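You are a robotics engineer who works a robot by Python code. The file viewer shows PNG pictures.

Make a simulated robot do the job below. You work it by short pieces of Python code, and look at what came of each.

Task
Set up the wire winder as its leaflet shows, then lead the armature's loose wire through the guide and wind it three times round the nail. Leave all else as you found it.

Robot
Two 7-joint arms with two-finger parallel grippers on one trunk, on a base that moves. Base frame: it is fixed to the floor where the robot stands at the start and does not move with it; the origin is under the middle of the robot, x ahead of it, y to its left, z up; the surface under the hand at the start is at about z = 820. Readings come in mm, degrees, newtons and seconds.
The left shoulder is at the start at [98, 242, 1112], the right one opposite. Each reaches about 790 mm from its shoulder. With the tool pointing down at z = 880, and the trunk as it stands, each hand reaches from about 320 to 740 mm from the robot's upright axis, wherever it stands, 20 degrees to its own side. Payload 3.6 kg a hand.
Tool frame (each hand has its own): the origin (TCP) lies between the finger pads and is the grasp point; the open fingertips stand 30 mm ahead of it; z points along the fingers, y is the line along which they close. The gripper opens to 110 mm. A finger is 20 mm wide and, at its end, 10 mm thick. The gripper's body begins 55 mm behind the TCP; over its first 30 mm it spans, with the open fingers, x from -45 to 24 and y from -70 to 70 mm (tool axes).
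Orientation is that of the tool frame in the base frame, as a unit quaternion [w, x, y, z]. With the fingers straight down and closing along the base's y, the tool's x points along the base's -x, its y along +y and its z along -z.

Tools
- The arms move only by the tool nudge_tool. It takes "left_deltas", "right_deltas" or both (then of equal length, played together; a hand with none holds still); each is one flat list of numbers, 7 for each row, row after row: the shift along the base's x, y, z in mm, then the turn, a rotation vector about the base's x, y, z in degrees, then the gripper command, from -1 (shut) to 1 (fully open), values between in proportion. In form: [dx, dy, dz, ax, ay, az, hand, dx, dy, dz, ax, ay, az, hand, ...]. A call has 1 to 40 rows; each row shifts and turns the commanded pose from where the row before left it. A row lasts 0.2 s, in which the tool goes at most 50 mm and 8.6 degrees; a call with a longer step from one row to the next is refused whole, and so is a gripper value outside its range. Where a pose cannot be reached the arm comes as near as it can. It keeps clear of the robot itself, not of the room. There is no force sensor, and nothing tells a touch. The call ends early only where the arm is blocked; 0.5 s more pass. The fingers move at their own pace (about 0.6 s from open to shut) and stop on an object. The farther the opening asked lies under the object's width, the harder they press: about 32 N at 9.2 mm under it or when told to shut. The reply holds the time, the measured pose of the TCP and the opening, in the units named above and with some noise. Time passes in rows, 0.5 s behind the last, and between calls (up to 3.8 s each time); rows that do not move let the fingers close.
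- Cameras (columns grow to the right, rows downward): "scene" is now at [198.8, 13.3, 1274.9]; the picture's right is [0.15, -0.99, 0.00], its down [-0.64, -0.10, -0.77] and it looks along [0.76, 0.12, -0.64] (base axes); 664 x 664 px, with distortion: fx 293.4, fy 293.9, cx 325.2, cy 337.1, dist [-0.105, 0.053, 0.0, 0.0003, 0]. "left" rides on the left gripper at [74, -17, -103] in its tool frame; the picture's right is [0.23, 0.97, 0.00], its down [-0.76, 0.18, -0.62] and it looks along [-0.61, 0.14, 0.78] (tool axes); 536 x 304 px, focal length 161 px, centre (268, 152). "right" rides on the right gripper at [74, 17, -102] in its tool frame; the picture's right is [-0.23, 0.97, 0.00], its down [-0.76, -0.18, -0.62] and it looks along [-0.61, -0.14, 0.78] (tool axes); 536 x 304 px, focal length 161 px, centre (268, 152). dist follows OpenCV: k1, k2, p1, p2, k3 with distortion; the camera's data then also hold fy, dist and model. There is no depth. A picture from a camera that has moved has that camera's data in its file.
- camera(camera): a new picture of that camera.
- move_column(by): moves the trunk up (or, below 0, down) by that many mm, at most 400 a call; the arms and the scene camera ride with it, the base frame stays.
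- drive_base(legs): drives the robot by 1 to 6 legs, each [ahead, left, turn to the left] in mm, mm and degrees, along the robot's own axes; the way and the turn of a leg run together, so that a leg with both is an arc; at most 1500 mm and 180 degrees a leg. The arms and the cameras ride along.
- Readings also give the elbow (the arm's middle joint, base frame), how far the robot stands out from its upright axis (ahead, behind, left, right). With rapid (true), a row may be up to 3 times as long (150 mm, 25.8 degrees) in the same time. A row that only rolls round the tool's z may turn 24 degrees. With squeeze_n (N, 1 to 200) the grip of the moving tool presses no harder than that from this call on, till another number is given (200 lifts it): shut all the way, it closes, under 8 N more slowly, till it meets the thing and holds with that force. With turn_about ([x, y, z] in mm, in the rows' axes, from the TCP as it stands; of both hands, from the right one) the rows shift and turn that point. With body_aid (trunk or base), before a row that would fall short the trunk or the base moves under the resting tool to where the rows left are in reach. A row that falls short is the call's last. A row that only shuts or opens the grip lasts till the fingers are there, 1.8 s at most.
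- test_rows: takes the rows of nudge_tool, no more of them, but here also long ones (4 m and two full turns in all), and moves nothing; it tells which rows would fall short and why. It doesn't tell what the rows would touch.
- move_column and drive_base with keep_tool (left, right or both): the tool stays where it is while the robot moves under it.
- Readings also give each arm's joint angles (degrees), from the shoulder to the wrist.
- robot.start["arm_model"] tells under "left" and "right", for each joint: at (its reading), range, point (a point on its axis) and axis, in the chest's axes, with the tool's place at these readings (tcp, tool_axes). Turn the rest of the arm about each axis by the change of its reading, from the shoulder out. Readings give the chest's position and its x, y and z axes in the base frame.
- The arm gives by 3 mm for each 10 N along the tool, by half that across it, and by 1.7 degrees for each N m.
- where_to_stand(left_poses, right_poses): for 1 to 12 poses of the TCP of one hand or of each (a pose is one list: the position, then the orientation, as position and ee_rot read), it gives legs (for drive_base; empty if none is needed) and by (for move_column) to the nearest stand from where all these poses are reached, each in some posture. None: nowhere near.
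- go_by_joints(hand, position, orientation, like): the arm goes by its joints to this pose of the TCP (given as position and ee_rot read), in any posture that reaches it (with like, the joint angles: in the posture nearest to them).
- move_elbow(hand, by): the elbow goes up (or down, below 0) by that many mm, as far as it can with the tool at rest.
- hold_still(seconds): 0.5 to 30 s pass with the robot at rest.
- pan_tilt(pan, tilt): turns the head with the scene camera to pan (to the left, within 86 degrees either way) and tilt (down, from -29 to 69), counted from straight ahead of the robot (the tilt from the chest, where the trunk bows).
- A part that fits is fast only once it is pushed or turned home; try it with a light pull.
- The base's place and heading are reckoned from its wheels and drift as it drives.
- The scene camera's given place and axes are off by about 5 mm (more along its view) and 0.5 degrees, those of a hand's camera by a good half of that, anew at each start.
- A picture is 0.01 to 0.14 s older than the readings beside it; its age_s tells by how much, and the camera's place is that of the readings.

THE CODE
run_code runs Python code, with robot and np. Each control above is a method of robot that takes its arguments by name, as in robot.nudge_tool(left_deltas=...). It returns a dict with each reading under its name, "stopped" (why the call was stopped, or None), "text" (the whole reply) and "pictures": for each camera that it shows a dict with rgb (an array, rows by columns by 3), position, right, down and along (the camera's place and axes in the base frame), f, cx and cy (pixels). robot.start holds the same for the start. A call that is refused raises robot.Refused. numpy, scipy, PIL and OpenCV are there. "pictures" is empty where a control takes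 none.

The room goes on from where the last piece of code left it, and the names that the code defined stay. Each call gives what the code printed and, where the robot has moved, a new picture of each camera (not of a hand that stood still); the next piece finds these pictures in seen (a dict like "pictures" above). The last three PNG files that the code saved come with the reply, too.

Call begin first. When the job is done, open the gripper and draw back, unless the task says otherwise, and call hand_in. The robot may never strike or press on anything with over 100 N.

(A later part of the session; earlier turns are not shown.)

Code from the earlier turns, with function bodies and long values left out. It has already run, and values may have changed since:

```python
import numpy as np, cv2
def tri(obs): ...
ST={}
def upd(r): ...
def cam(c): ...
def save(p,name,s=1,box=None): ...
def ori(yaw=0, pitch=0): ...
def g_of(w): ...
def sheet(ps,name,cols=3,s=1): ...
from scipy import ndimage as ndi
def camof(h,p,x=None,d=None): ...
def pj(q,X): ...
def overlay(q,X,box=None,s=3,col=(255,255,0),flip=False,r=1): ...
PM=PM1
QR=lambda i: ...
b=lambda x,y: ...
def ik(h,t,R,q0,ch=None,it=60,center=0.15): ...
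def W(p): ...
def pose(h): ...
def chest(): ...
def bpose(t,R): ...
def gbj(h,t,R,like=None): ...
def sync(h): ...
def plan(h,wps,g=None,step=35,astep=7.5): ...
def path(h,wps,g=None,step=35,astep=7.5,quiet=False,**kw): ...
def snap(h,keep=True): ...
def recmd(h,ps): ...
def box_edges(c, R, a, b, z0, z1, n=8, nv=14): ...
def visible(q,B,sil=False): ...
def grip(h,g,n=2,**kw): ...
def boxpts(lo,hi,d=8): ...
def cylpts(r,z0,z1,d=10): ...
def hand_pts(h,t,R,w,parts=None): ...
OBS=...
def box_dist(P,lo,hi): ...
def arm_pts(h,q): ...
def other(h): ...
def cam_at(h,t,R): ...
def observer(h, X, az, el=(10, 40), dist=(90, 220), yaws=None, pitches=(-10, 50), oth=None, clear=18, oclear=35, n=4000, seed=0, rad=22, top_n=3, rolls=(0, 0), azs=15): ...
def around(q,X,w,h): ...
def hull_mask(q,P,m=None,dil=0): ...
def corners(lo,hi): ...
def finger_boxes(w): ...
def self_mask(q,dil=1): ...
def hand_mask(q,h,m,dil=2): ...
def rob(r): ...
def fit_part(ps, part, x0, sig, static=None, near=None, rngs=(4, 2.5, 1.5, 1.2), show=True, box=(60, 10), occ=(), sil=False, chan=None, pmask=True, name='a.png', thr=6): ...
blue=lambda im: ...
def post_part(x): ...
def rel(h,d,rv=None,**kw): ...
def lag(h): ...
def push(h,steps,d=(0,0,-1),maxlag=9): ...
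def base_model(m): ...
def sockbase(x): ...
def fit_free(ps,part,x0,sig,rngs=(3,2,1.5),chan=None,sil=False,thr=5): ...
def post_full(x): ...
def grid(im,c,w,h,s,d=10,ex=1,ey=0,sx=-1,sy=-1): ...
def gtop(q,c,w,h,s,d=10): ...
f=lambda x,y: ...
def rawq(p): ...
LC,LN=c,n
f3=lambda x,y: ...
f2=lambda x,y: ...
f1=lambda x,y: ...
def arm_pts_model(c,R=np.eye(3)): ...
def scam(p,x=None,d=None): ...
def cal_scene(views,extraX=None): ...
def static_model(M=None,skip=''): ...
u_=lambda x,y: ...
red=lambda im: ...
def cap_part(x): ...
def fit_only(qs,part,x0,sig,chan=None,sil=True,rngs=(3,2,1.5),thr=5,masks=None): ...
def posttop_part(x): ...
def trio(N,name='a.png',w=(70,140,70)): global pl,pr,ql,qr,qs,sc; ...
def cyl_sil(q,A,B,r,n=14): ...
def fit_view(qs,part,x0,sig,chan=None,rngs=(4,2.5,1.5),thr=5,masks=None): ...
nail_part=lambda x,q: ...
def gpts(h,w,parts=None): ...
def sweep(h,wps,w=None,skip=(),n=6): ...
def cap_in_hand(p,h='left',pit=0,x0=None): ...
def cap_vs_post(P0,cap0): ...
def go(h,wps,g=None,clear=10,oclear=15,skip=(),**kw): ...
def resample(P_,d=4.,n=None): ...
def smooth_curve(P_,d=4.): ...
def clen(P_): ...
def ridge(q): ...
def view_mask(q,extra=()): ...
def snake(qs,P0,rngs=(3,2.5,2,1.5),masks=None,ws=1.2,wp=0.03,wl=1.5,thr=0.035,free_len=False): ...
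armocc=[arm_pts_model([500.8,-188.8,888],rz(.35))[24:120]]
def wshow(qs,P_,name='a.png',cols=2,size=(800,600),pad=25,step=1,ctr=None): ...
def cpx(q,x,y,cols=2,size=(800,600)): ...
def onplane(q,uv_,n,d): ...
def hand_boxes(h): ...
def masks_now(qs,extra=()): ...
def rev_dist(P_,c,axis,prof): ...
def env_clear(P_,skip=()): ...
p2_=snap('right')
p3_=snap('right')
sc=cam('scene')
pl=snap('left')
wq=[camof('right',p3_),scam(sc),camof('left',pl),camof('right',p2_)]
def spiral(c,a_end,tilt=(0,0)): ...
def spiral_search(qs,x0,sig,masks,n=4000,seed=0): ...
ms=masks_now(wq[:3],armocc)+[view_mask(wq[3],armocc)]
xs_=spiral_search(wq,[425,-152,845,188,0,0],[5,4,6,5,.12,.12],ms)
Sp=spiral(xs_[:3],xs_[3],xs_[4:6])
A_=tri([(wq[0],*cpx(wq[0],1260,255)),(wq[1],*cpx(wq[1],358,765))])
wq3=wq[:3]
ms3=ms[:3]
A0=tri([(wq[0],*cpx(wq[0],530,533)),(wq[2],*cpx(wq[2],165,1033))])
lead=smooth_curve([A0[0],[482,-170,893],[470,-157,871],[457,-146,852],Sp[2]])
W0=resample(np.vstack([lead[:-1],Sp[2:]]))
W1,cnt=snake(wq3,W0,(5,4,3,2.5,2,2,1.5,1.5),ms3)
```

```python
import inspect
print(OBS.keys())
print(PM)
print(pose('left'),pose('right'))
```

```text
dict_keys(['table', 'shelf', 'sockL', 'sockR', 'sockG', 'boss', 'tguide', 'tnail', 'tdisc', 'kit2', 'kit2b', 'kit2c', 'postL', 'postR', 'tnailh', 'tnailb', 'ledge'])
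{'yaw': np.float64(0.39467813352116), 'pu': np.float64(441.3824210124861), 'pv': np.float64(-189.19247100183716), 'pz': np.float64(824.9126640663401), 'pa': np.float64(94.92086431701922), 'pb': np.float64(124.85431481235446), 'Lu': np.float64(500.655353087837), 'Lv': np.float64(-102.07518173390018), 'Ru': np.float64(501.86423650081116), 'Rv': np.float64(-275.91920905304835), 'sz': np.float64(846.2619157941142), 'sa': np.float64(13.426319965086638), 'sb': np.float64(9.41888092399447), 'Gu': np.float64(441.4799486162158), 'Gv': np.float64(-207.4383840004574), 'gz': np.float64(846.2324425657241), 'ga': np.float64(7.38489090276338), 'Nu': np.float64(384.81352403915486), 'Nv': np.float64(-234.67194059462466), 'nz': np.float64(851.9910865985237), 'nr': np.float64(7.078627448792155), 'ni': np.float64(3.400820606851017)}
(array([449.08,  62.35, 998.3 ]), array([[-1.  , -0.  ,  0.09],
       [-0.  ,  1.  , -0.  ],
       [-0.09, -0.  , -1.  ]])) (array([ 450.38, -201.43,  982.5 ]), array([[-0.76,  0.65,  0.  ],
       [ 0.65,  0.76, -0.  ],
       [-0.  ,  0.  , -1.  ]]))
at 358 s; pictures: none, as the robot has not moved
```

```python
ps=cam('scene'); pr=snap('right'); pl=snap('left')
save(ps,'s.png',s=2); save(pr,'r.png',s=3); save(pl,'l.png',s=3)
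for k,v in OBS.items(): print(k,v)
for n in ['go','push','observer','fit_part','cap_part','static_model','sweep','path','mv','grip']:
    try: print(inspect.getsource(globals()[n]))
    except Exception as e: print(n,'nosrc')
```

```text
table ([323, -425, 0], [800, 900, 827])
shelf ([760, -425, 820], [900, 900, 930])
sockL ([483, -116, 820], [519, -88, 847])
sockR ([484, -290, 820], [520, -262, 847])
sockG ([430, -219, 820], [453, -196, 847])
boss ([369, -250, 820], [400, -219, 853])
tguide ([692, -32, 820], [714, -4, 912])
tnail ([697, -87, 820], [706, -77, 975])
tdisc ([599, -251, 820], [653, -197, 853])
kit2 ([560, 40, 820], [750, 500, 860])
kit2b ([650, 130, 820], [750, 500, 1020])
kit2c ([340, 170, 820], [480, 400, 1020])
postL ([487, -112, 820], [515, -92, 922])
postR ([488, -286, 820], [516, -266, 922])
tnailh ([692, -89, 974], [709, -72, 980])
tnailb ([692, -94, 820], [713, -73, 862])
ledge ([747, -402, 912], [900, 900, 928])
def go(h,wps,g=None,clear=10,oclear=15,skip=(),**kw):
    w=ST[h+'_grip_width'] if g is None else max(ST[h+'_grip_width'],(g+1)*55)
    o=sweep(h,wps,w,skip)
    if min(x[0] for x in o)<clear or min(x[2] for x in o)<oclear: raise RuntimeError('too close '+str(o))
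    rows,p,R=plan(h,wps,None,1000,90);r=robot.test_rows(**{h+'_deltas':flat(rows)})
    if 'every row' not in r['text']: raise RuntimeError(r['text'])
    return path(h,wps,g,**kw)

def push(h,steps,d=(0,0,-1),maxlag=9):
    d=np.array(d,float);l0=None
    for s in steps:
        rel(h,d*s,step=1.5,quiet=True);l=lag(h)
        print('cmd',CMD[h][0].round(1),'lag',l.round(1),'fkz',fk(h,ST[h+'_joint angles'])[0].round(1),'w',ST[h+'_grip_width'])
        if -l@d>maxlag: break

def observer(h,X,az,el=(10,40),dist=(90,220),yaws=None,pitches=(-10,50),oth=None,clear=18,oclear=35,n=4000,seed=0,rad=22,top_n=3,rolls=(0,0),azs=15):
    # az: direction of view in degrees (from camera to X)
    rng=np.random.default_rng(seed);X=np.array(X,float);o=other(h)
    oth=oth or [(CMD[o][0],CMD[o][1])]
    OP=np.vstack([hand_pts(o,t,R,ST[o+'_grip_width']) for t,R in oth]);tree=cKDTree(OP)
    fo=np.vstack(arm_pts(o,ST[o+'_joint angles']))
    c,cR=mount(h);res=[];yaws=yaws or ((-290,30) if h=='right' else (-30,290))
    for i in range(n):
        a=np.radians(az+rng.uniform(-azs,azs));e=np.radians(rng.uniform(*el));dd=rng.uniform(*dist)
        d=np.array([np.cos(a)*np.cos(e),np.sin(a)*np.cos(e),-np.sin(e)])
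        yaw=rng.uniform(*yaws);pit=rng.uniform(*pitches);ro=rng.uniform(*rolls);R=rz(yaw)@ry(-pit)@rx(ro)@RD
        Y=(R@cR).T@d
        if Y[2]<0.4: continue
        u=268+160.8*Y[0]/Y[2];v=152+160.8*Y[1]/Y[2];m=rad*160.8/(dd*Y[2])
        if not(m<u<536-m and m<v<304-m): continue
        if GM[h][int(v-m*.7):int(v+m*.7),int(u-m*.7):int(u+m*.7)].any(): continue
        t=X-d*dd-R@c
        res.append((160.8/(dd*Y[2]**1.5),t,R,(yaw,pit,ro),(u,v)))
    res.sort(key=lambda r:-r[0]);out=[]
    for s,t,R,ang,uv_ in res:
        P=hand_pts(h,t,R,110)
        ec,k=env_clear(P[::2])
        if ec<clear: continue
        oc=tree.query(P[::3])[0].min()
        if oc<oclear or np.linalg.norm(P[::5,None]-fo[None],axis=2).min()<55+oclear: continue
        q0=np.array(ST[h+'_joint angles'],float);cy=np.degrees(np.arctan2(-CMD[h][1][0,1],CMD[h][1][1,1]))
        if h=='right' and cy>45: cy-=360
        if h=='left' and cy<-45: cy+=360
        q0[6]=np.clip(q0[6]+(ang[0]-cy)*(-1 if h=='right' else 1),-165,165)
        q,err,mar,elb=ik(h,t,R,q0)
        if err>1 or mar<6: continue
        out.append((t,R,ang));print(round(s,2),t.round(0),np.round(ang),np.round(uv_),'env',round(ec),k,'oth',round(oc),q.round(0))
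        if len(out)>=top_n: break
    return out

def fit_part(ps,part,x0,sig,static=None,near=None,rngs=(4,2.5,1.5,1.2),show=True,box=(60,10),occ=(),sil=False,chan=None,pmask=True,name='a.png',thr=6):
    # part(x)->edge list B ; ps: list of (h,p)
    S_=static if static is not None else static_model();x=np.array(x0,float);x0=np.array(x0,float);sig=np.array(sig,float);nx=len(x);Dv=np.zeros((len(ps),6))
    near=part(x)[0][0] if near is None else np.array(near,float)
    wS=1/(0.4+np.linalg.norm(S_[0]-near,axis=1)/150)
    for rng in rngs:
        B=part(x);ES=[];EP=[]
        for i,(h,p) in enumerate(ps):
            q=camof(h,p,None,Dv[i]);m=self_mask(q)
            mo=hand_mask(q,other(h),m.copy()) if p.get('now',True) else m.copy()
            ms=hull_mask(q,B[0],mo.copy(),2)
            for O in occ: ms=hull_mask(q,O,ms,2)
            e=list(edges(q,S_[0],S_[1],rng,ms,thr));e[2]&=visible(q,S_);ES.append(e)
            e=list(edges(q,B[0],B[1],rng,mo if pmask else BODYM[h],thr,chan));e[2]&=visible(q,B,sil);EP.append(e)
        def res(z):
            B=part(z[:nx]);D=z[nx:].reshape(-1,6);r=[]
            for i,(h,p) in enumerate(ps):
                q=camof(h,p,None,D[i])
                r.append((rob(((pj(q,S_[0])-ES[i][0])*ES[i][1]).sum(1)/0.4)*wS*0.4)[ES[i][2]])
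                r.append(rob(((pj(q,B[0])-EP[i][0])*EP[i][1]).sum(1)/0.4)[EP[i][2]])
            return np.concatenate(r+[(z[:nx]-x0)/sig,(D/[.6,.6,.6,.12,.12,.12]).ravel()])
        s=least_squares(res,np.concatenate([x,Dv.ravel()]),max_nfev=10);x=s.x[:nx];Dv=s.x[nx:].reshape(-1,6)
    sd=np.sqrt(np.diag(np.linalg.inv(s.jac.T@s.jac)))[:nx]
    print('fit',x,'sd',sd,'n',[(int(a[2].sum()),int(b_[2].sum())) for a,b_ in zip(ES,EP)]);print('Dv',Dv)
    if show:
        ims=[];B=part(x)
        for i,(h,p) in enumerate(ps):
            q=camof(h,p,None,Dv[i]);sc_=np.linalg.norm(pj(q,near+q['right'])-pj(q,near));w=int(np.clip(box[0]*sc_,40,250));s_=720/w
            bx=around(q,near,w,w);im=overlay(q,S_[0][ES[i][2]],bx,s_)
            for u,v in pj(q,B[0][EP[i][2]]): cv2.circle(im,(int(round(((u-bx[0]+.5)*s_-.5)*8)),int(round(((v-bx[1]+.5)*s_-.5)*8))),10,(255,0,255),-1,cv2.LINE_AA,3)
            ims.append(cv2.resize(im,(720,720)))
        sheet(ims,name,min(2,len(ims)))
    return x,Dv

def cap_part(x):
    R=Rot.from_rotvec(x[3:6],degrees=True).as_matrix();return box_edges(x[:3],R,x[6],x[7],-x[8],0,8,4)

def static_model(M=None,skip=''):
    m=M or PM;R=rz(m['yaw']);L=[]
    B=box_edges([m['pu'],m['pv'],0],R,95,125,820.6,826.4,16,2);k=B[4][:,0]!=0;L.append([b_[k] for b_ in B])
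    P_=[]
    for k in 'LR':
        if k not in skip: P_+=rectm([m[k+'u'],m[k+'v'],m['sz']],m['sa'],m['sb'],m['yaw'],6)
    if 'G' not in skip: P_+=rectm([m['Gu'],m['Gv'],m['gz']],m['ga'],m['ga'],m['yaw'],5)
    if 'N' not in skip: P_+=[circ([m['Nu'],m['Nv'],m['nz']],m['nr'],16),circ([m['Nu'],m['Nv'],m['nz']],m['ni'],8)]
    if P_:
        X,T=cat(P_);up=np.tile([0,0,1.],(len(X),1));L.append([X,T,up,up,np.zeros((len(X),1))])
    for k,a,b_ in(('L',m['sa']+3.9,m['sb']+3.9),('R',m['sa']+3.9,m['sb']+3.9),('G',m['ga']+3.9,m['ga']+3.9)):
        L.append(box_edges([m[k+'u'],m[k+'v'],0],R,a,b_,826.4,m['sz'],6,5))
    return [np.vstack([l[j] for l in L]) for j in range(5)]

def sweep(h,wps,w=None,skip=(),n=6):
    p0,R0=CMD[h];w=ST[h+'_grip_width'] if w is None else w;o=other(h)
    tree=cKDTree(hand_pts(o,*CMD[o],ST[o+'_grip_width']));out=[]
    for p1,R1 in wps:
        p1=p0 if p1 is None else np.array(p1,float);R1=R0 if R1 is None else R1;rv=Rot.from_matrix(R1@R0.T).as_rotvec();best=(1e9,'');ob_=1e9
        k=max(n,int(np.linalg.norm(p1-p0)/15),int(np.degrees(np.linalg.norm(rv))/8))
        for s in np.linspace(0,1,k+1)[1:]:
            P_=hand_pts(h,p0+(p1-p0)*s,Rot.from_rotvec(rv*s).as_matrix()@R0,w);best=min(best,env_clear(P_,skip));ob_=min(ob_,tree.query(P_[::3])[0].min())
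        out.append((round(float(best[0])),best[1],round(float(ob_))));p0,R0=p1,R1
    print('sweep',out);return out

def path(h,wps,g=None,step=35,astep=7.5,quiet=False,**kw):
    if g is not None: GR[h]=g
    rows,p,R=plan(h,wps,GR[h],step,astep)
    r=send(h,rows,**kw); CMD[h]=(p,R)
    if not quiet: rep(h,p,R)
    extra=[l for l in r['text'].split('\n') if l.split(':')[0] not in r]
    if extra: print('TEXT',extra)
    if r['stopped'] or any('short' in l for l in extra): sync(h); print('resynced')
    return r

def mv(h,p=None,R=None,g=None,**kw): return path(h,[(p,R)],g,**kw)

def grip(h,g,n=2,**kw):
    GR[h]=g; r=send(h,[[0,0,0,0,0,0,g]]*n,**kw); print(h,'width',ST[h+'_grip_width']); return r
at 358 s; pictures: s.png, r.png, l.png
```

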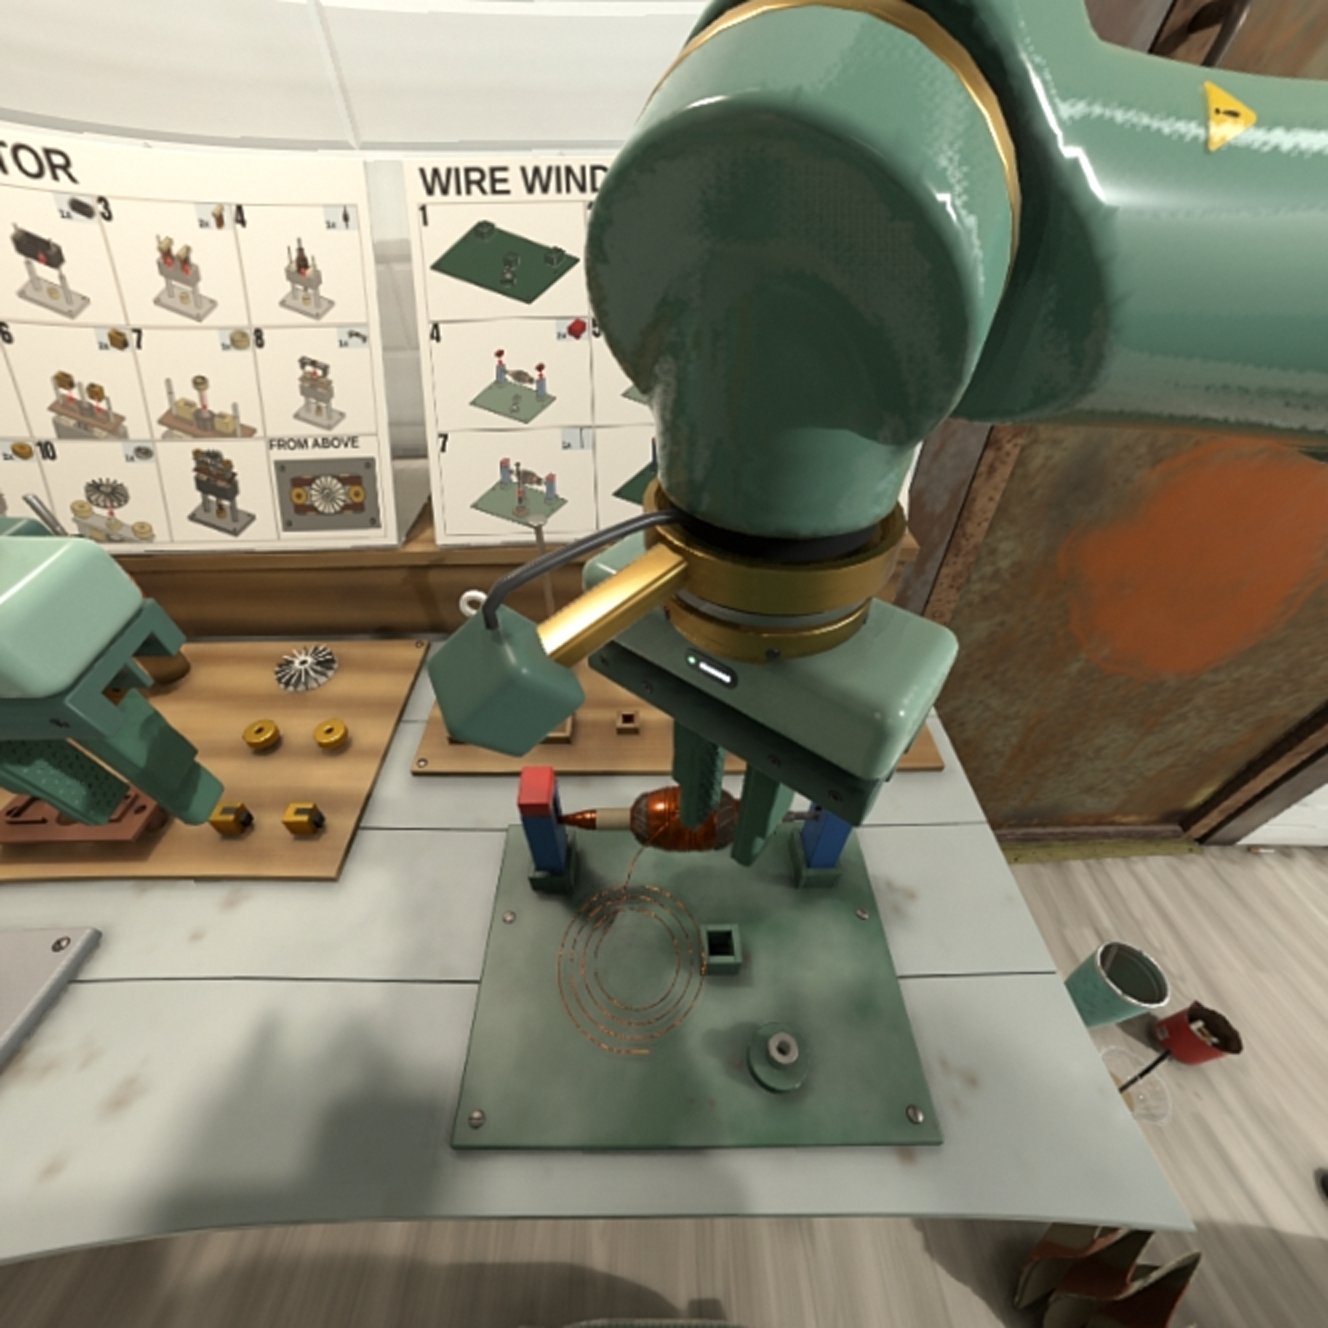

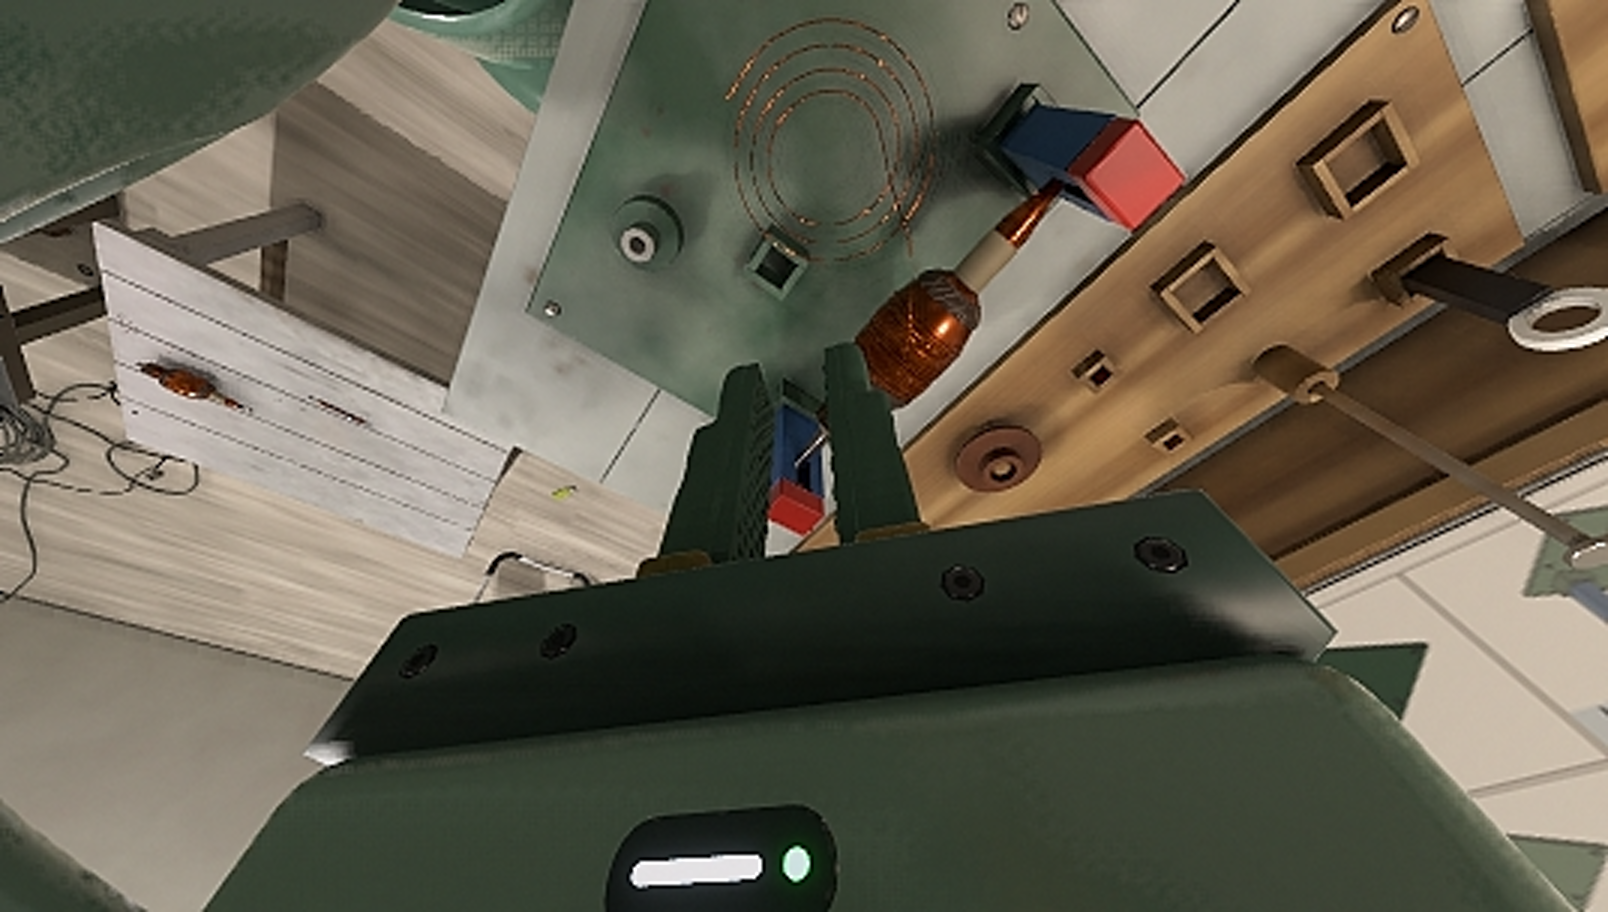

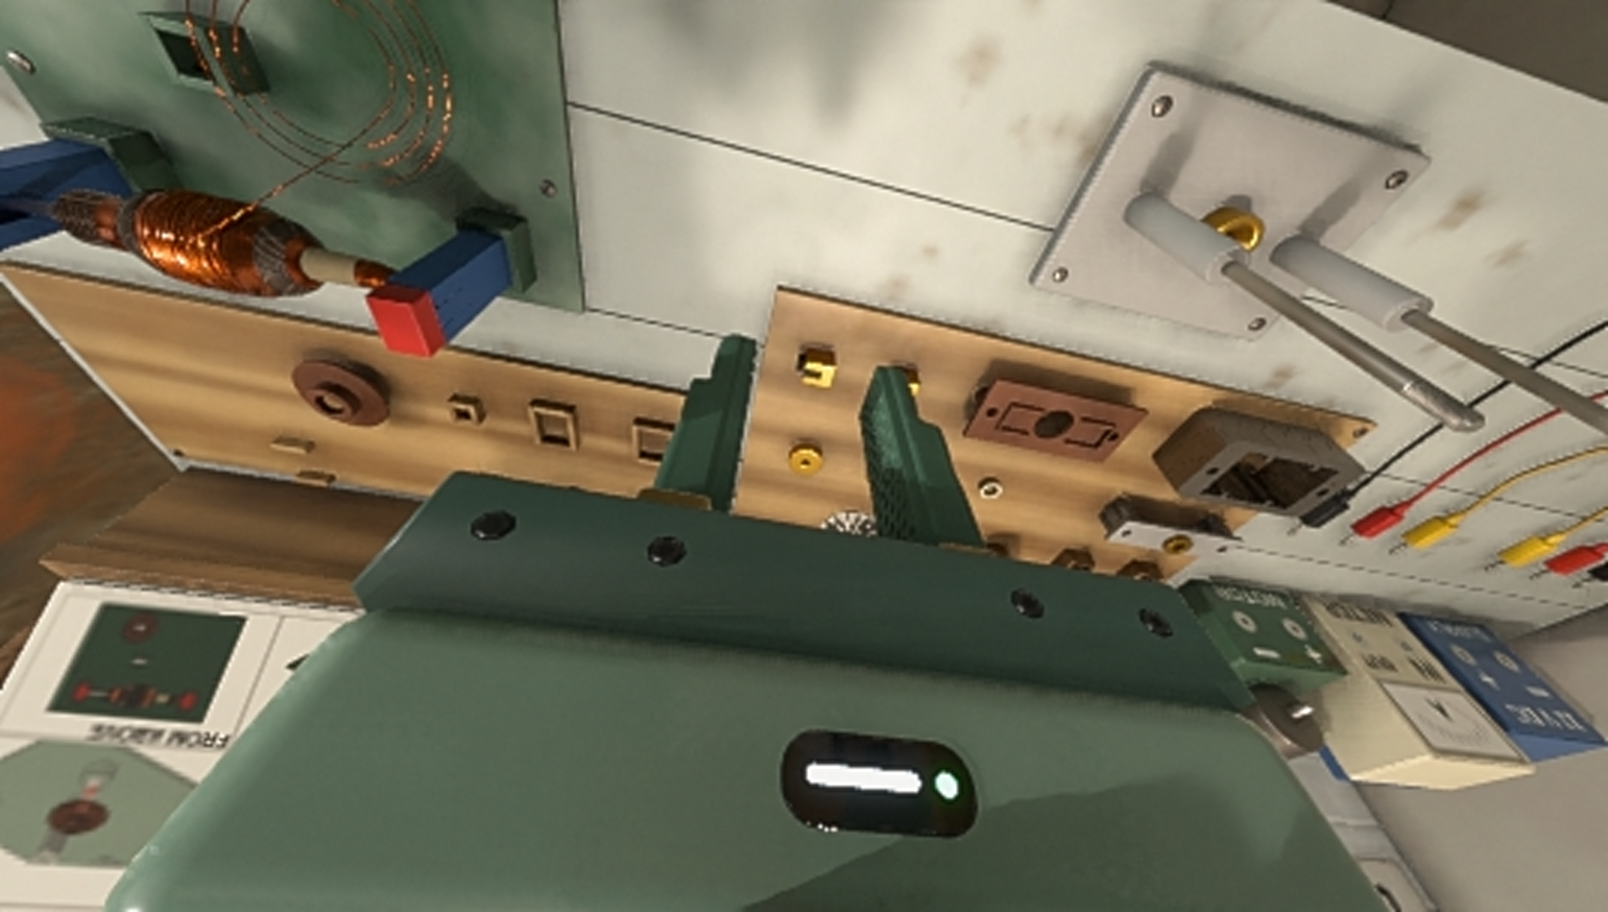

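```python
print(W1[:14].round(1))
go('right',[([463,-151,960],ori(-42,8)),([465,-152.5,925],ori(-42,8))],g=g_of(14),clear=4)
trio([465,-153,872])
```

```text
[[ 482.8 -178.7  909.5]
 [ 481.5 -175.3  907.7]
 [ 480.1 -172.1  905.6]
 [ 478.7 -169.2  903.4]
 [ 477.2 -166.4  900.9]
 [ 475.7 -163.9  898.2]
 [ 474.2 -161.6  895.4]
 [ 472.7 -159.5  892.3]
 [ 471.3 -157.8  889.1]
 [ 469.8 -156.3  885.7]
 [ 468.4 -155.1  882.2]
 [ 467.1 -154.   878.6]
 [ 465.8 -153.1  874.9]
 [ 464.6 -152.2  871.2]]
sweep [(27, 'postL', 42), (8, 'arm', 44)]
right at [ 464.8 -153.7  924.1] w=14.0 err [-0.2 -1.2 -0.9] rot [ 0.  -0.2  0.3] j [121.9, 6.4, -87.5, 112.4, -119.2, 117.0, -71.9]
at 359 s; pictures: scene, right, a.png
```

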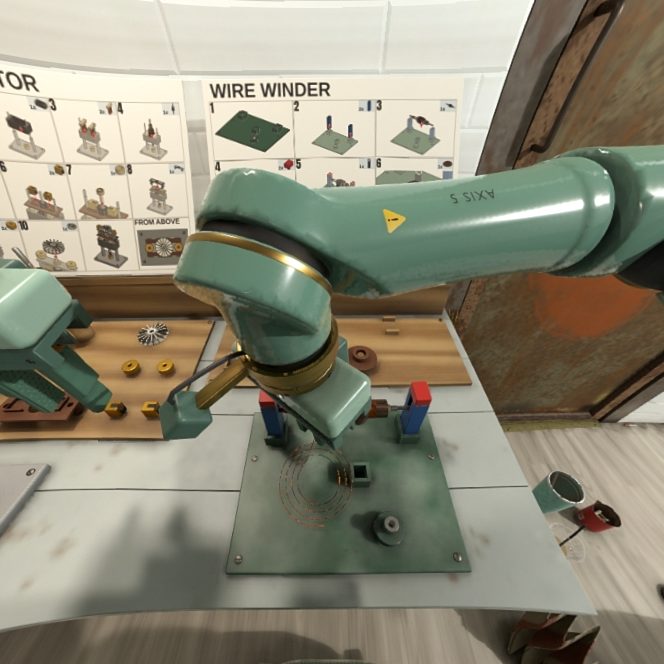

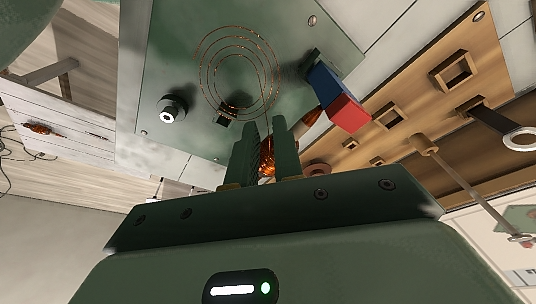

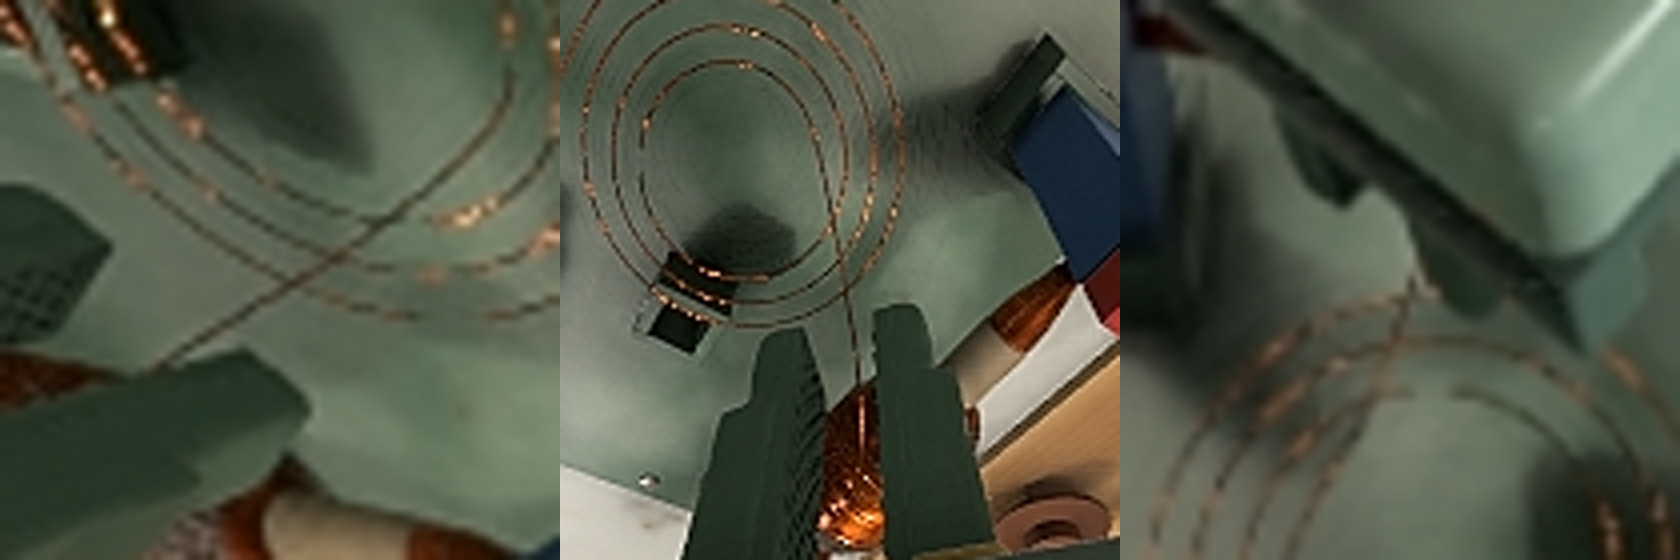

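```python
go('right',[([458,-146.5,915],ori(-42,8)),([458,-146.5,891],ori(-42,8))],clear=5)
grip('right',-1,1)
go('right',[([456,-143,899],ori(-60,4)),([457,-139,901],ori(-82,0))],clear=4,oclear=10)
trio([445,-140,850],w=(110,200,110))
```

```text
sweep [(9, 'arm', 54), (12, 'arm', 57)]
right at [ 457.9 -147.9  890.2] w=14.0 err [-0.1 -1.4 -0.8] rot [ 0.  -0.2  0.3] j [118.2, 4.8, -90.4, 113.7, -122.2, 114.2, -67.8]
right width 0.0
sweep [(17, 'arm', 52), (18, 'arm', 50)]
right at [ 456.9 -140.8  902.5] w=0.0 err [-0.1 -1.8  1.5] rot [ 0.1  0.2 -0.2] j [111.2, 6.8, -81.8, 112.0, -124.0, 119.1, -32.9]
at 363 s; pictures: scene, right, a.png
```

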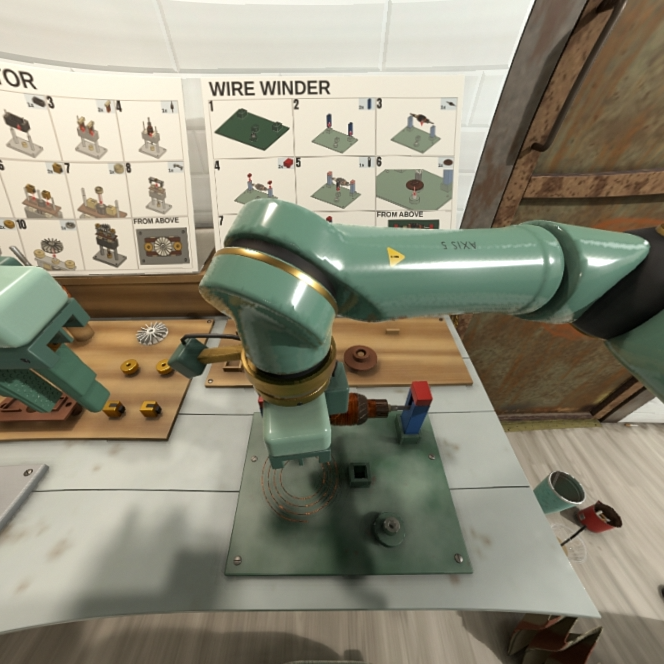

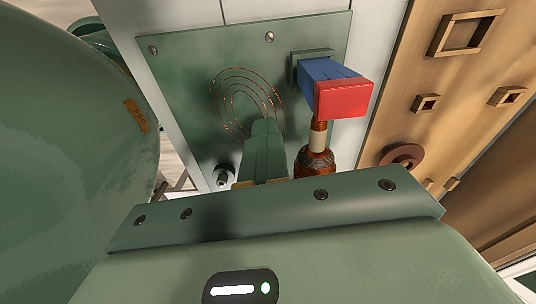

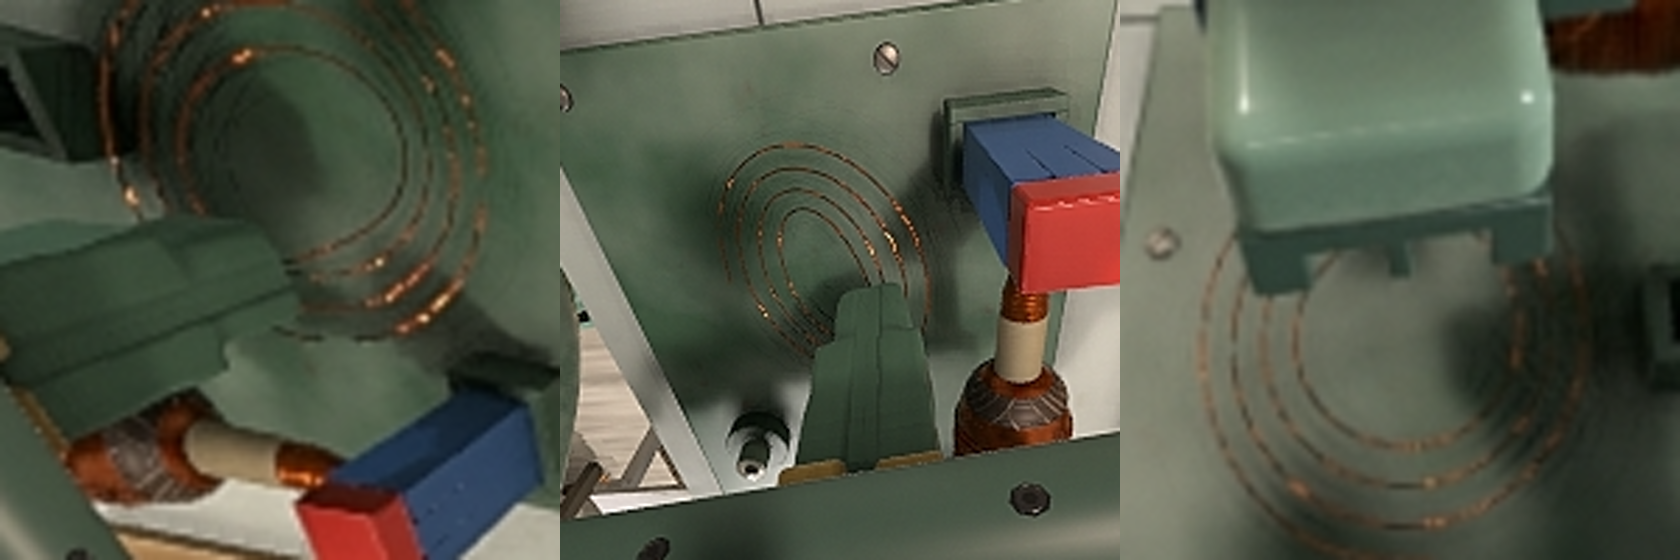

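```python
go('right',[([458,-132,902],ori(-100,0)),([460,-127,902],ori(-112,0))],clear=4,oclear=10)
trio([445,-130,850],w=(110,200,110),name='b.png')
grip('right',g_of(12),1)
go('right',[([458,-135,903],ori(-90,0)),([456,-138,950],ori(-85,0))],clear=4,oclear=10)
go('right',[([450,-200,985],ori(-40,0))],clear=10,oclear=10)
trio([445,-140,850],w=(110,200,110))
```

```text
sweep [(17, 'postL', 49), (14, 'postL', 51)]
right at [ 459.3 -128.   901.7] w=0.0 err [-0.7 -1.  -0.3] rot [ 0.1  0.  -0.1] j [107.7, 4.0, -79.1, 109.3, -130.3, 124.9, -6.6]
right width 12.2
sweep [(13, 'postL', 47), (15, 'postL', 28)]
right at [ 454.3 -138.1  951.6] w=12.2 err [-1.7 -0.1  1.6] rot [0.2 0.1 0.2] j [116.4, 5.7, -77.2, 109.3, -120.8, 124.2, -33.3]
sweep [(30, 'postL', 36)]
right at [ 449.8 -199.7  984.9] w=12.2 err [-0.2  0.3 -0.1] rot [ 0.1 -0.2  0.3] j [124.4, 17.9, -77.7, 117.4, -109.3, 120.5, -79.3]
at 370 s; pictures: scene, right, b.png, a.png
```

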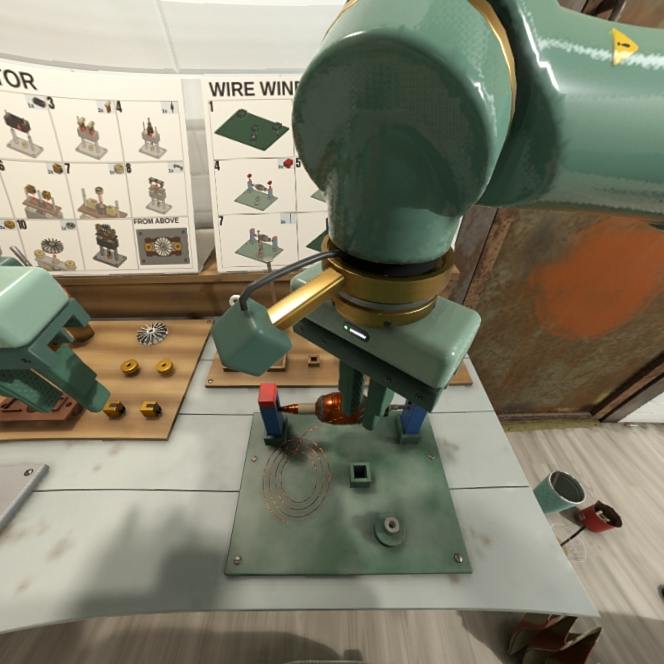

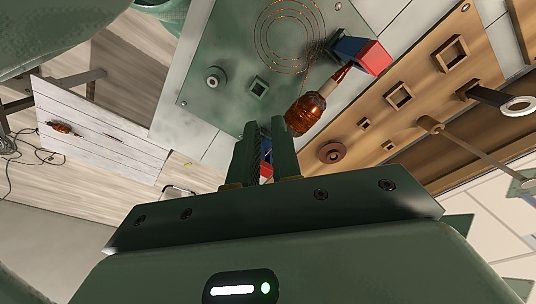

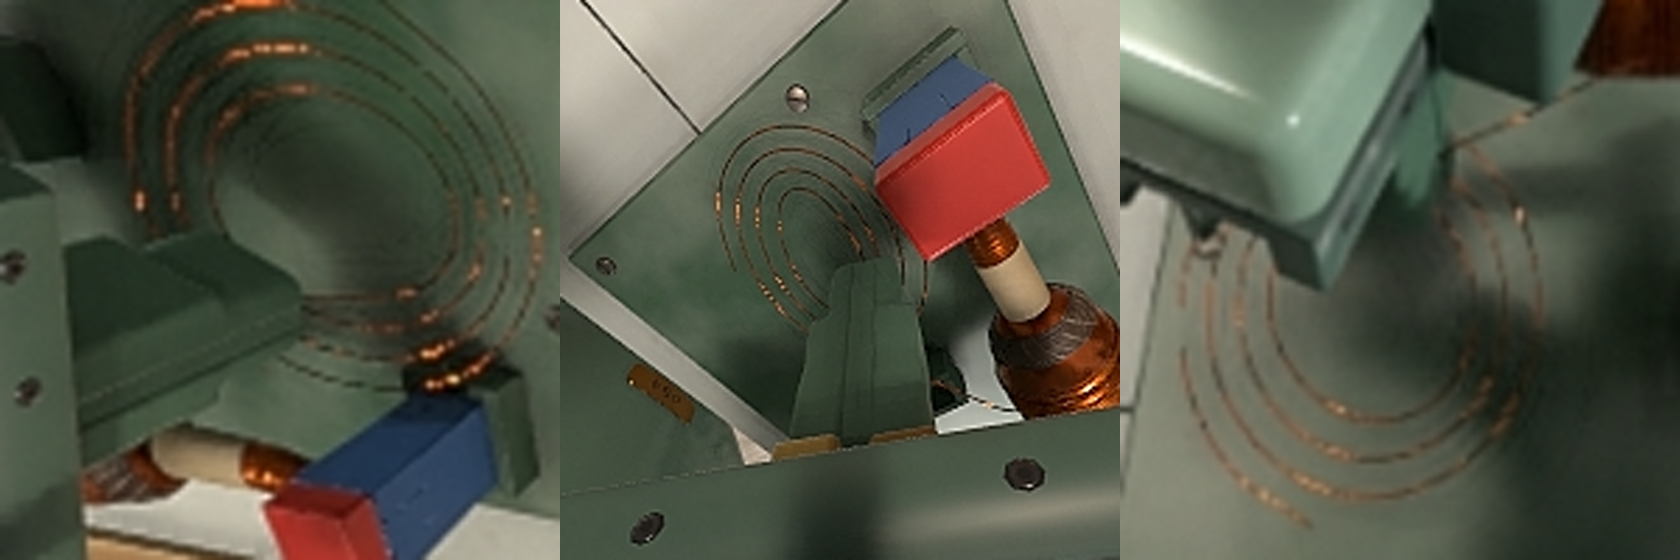

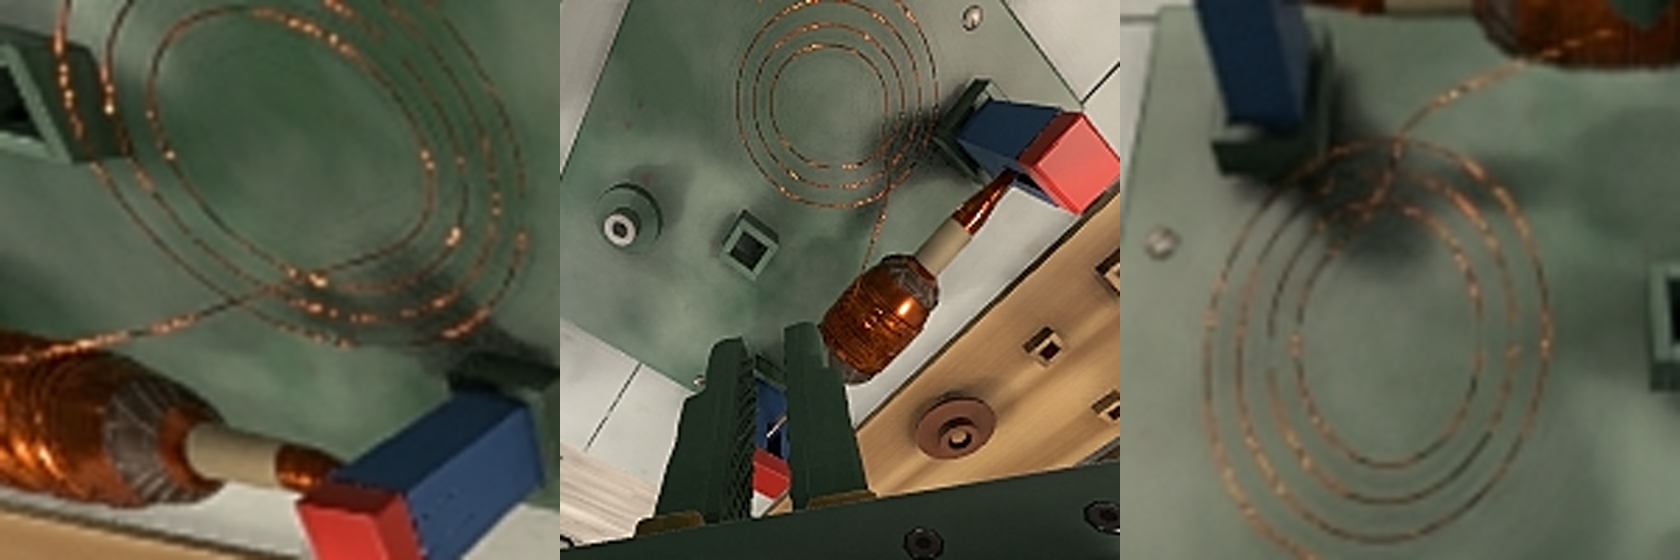

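```python
for h,yw in (('right',-90),('left',270),('left',90)):
    for p in ([702.7,-17.9,890],[702.7,-17.9,960],[441.5,-207.4,890]):
        R=ori(yw,0)
        q0=np.array(ST[h+'_joint angles'],float)
        if h=='left': q0[6]=np.clip(q0[6]+yw,-165,165)
        q,err,mar,elb=ik(h,np.array(p),R,q0)
        print(h,yw,p,q.round(0),round(err,1),round(mar), env_clear(hand_pts(h,p,R,30),('tguide','sockG')))
print(ST['left_joint angles'],ST['right_joint angles'])
```

```text
right -90 [702.7, -17.9, 890] [ 121.  -19. -117.   26.  -85.  101.  -72.] 125.3 4 (np.float64(3.109151493661363), 'leaf')
right -90 [702.7, -17.9, 960] [ 131.  -18. -119.   26.  -77.  105.  -75.] 138.6 5 (np.float64(19.403350226185122), 'ledge')
right -90 [441.5, -207.4, 890] [ 120.   19.  -92.  125. -111.  103.  -17.] 0.0 19 (np.float64(9.220343660910352), 'arm')
left 270 [702.7, -17.9, 890] [ 121.   25. -104.   73. -108.  103.  104.] 0.0 43 (np.float64(3.109151493661363), 'leaf')
left 270 [702.7, -17.9, 960] [ 129.   23. -104.   69. -107.  111.   98.] 0.0 41 (np.float64(19.403350226185122), 'ledge')
left 270 [441.5, -207.4, 890] [ 112.    7.  -85.  115. -121.  114.  161.] 0.0 11 (np.float64(9.220343660910352), 'arm')
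left 90 [702.7, -17.9, 890] [ 121.   25. -105.   73. -108.  103.  -76.] 0.0 42 (np.float64(3.109151493661363), 'leaf')
left 90 [702.7, -17.9, 960] [ 129.   23. -105.   69. -106.  111.  -82.] 0.0 41 (np.float64(19.403350226185122), 'ledge')
left 90 [441.5, -207.4, 890] [ 127.    6.  -97.  115. -103.   93.  -12.] 0.0 29 (np.float64(9.220343660910352), 'arm')
[151.8, 61.3, -101.9, 135.4, -98.7, 113.6, -144.0] [124.4, 17.9, -77.7, 117.4, -109.3, 120.5, -79.3]
at 370 s; pictures: none, as the robot has not moved
```

```python
print(LC,LN)
P=hand_pts('left',[702.7,-17.9,890],ori(270,0),30);Pz=P[P[:,2]>925];d=(Pz-LC)@LN;print(Pz[d.argmin()],d.min())
go('left',[([560,20,1000],ori(0,20)),([655,15,940],ori(0,25))],g=g_of(36))
G0=np.array([702.7,-17.9,880])
gv=[('left',snap('left'))]
q=camof('left',gv[-1][1]);a=overlay(q,None,around(q,G0,130,130),6)
go('left',[([665,10,950],ori(-40,20))])
gv.append(('left',snap('left')))
q=camof('left',gv[-1][1]);b=overlay(q,None,around(q,G0,130,130),6)
sheet([a,b],'a.png',2)
```

```text
[ 825.15 -137.3  1038.32] [-0.86 -0.04  0.51]
[759.7   7.1 945. ] 3.109151493661363
sweep [(67, 'kit2c', 80), (16, 'tguide', 86)]
left at [653.8  16.3 938. ] w=35.7 err [-1.2  1.3 -2. ] rot [0.  0.1 0.1] j [132.9, 43.7, -106.6, 110.9, -122.5, 89.0, -137.6]
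sweep [(17, 'tguide', 134)]
Traceback (most recent call last):
  File "code111", line 7, in <module>
    go('left',[([665,10,950],ori(-40,20))])
    ~~^^^^^^^^^^^^^^^^^^^^^^^^^^^^^^^^^^^^^
  File "code94", line 7, in go
    if 'every row' not in r['text']: raise RuntimeError(r['text'])
                                     ^^^^^^^^^^^^^^^^^^^^^^^^^^^^^
RuntimeError: left hand would fall short: row 1 (row 1: joint 7 at its end (1 is at the shoulder); short by 4.0 mm and 10.0 degrees; another posture of the arm reaches the last pose; with body_aid the robot looks for a place from which the rows are in reach)
at 372 s; pictures: scene, left
```

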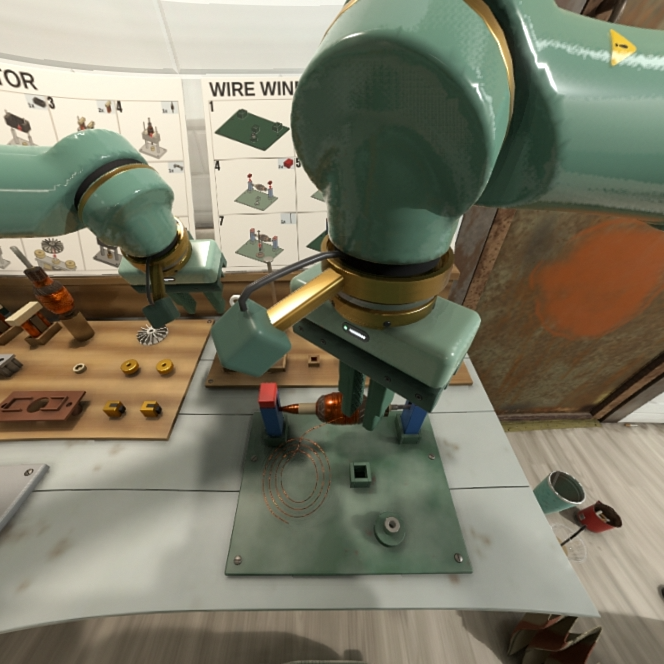

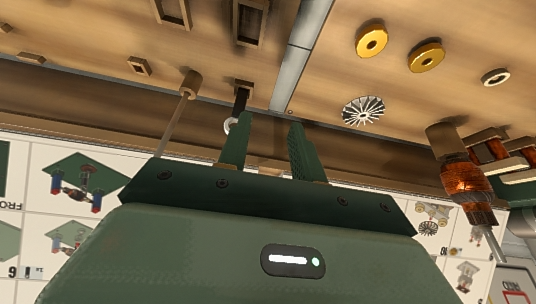

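```python
G0=np.array([702.7,-17.9,870])
o1=observer('left',G0,0,el=(15,45),dist=(80,130),yaws=(-20,40),pitches=(0,70),rad=42,clear=15)
o2=observer('left',G0,-75,el=(15,50),dist=(80,140),yaws=(200,300),pitches=(-10,50),rad=42,clear=15)
```

```text
2.22 [609. -25. 880.] [229.  21.   0.] [418.  86.] env 18 kit2 oth 179 [116.  38. -97.  91. -94. 101.  69.]
at 372 s; pictures: none, as the robot has not moved
```

```python
def view(h,X,w=130,s=5):
    p=snap(h);q=camof(h,p);return (h,p),overlay(q,None,around(q,X,w,w),s)
gv=[];ims=[]
go('left',[([690,42,945],ori(0,5))],g=1)
v,im=view('left',G0);gv.append(v);ims.append(im)
go('left',[([690,30,965],ori(0,5)),([700,-10,985],ori(0,0))],g=g_of(70),clear=6)
v,im=view('left',G0);gv.append(v);ims.append(im)
sheet(ims,'a.png',2)
```

```text
sweep [(3, 'tguide', 126)]
Traceback (most recent call last):
  File "code113", line 4, in <module>
    go('left',[([690,42,945],ori(0,5))],g=1)
    ~~^^^^^^^^^^^^^^^^^^^^^^^^^^^^^^^^^^^^^^
  File "code94", line 5, in go
    if min(x[0] for x in o)<clear or min(x[2] for x in o)<oclear: raise RuntimeError('too close '+str(o))
                                                                  ^^^^^^^^^^^^^^^^^^^^^^^^^^^^^^^^^^^^^^^
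RuntimeError: too close [(3, 'tguide', 126)]
at 372 s; pictures: none, as the robot has not moved
```

```python
go('left',[([660,30,965],ori(0,12))])
go('left',[([700,5,955],ori(0,-5))],g=1)
v,im=view('left',G0);gv.append(v);ims.append(im)
go('left',[([690,40,975],ori(0,0))])
v,im=view('left',G0);gv.append(v);ims.append(im)
sheet(ims,'a.png',2)
```

```text
sweep [(17, 'tguide', 122)]
left at [659.   30.4 965.1] w=35.7 err [-1.   0.4  0.1] rot [ 0.1 -0.2 -0.1] j [135.8, 40.4, -107.1, 97.5, -109.2, 98.5, -155.1]
sweep [(7, 'tnailh', 138)]
Traceback (most recent call last):
  File "code114", line 2, in <module>
    go('left',[([700,5,955],ori(0,-5))],g=1)
    ~~^^^^^^^^^^^^^^^^^^^^^^^^^^^^^^^^^^^^^^
  File "code94", line 5, in go
    if min(x[0] for x in o)<clear or min(x[2] for x in o)<oclear: raise RuntimeError('too close '+str(o))
                                                                  ^^^^^^^^^^^^^^^^^^^^^^^^^^^^^^^^^^^^^^^
RuntimeError: too close [(7, 'tnailh', 138)]
at 373 s; pictures: scene, left
```

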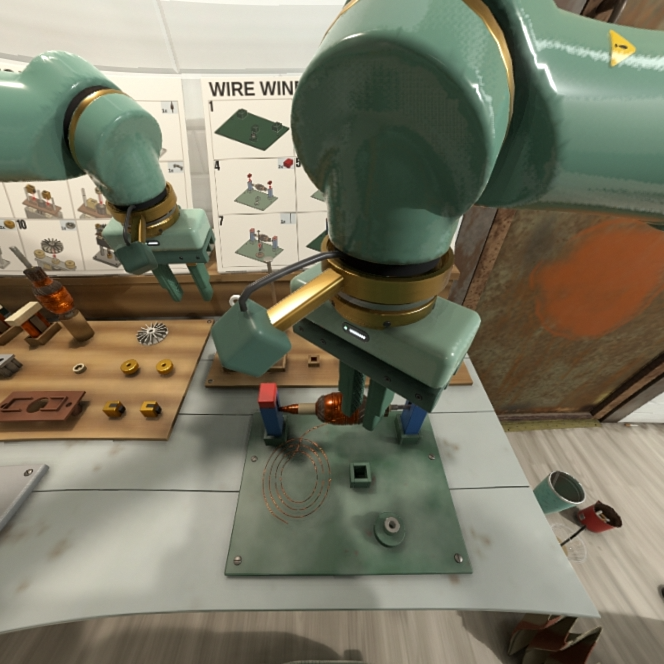

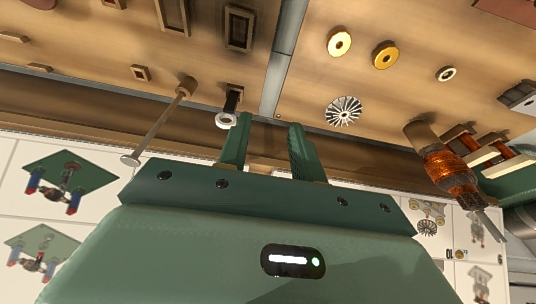

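```python
v,im=view('left',G0,100,7.2);gv.append(v);ims.append(im)
go('left',[([690,45,945],ori(0,0))],g=g_of(36))
v,im=view('left',G0,100,7.2);gv.append(v);ims.append(im)
go('left',[([620,30,1000],ori(0,0)),([620,30,1000],ori(90,0)),([620,30,1000],ori(180,0)),([620,30,1000],ori(270,0))],astep=20)
go('left',[([660,-18,965],ori(270,0))])
v,im=view('left',G0,100,7.2);gv.append(v);ims.append(im)
go('left',[([701,-22,965],ori(270,0))],g=g_of(50))
v,im=view('left',G0,100,7.2);gv.append(v);ims.append(im)
sheet(ims,'a.png',2)
```

```text
sweep [(19, 'tguide', 142)]
left at [690.2  46.3 945.4] w=35.7 err [0.2 1.3 0.4] rot [ 0.   0.2 -0.1] j [132.2, 32.9, -111.2, 77.6, -102.3, 106.1, -172.8]
sweep [(23, 'tguide', 130), (55, 'kit2b', 111), (55, 'kit2b', 152), (55, 'kit2b', 157)]
left at [620.   30.4 999.7] w=35.7 err [ 0.   0.4 -0.3] rot [-0.2 -0.1  0.2] j [127.0, 40.4, -88.5, 94.2, -120.1, 128.2, 100.6]
sweep [(23, 'tguide', 147)]
left at [656.9 -18.7 964.5] w=35.7 err [-3.1 -0.7 -0.5] rot [-0.1  0.1  0.1] j [121.6, 30.0, -88.7, 83.9, -121.6, 123.2, 102.7]
sweep [(13, 'ledge', 151)]
left at [698.9 -20.7 966.2] w=49.9 err [-2.1  1.3  1.2] rot [-0.1  0.1  0.1] j [122.0, 24.0, -91.2, 69.9, -121.5, 122.4, 94.8]
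at 380 s; pictures: scene, left, a.png
```

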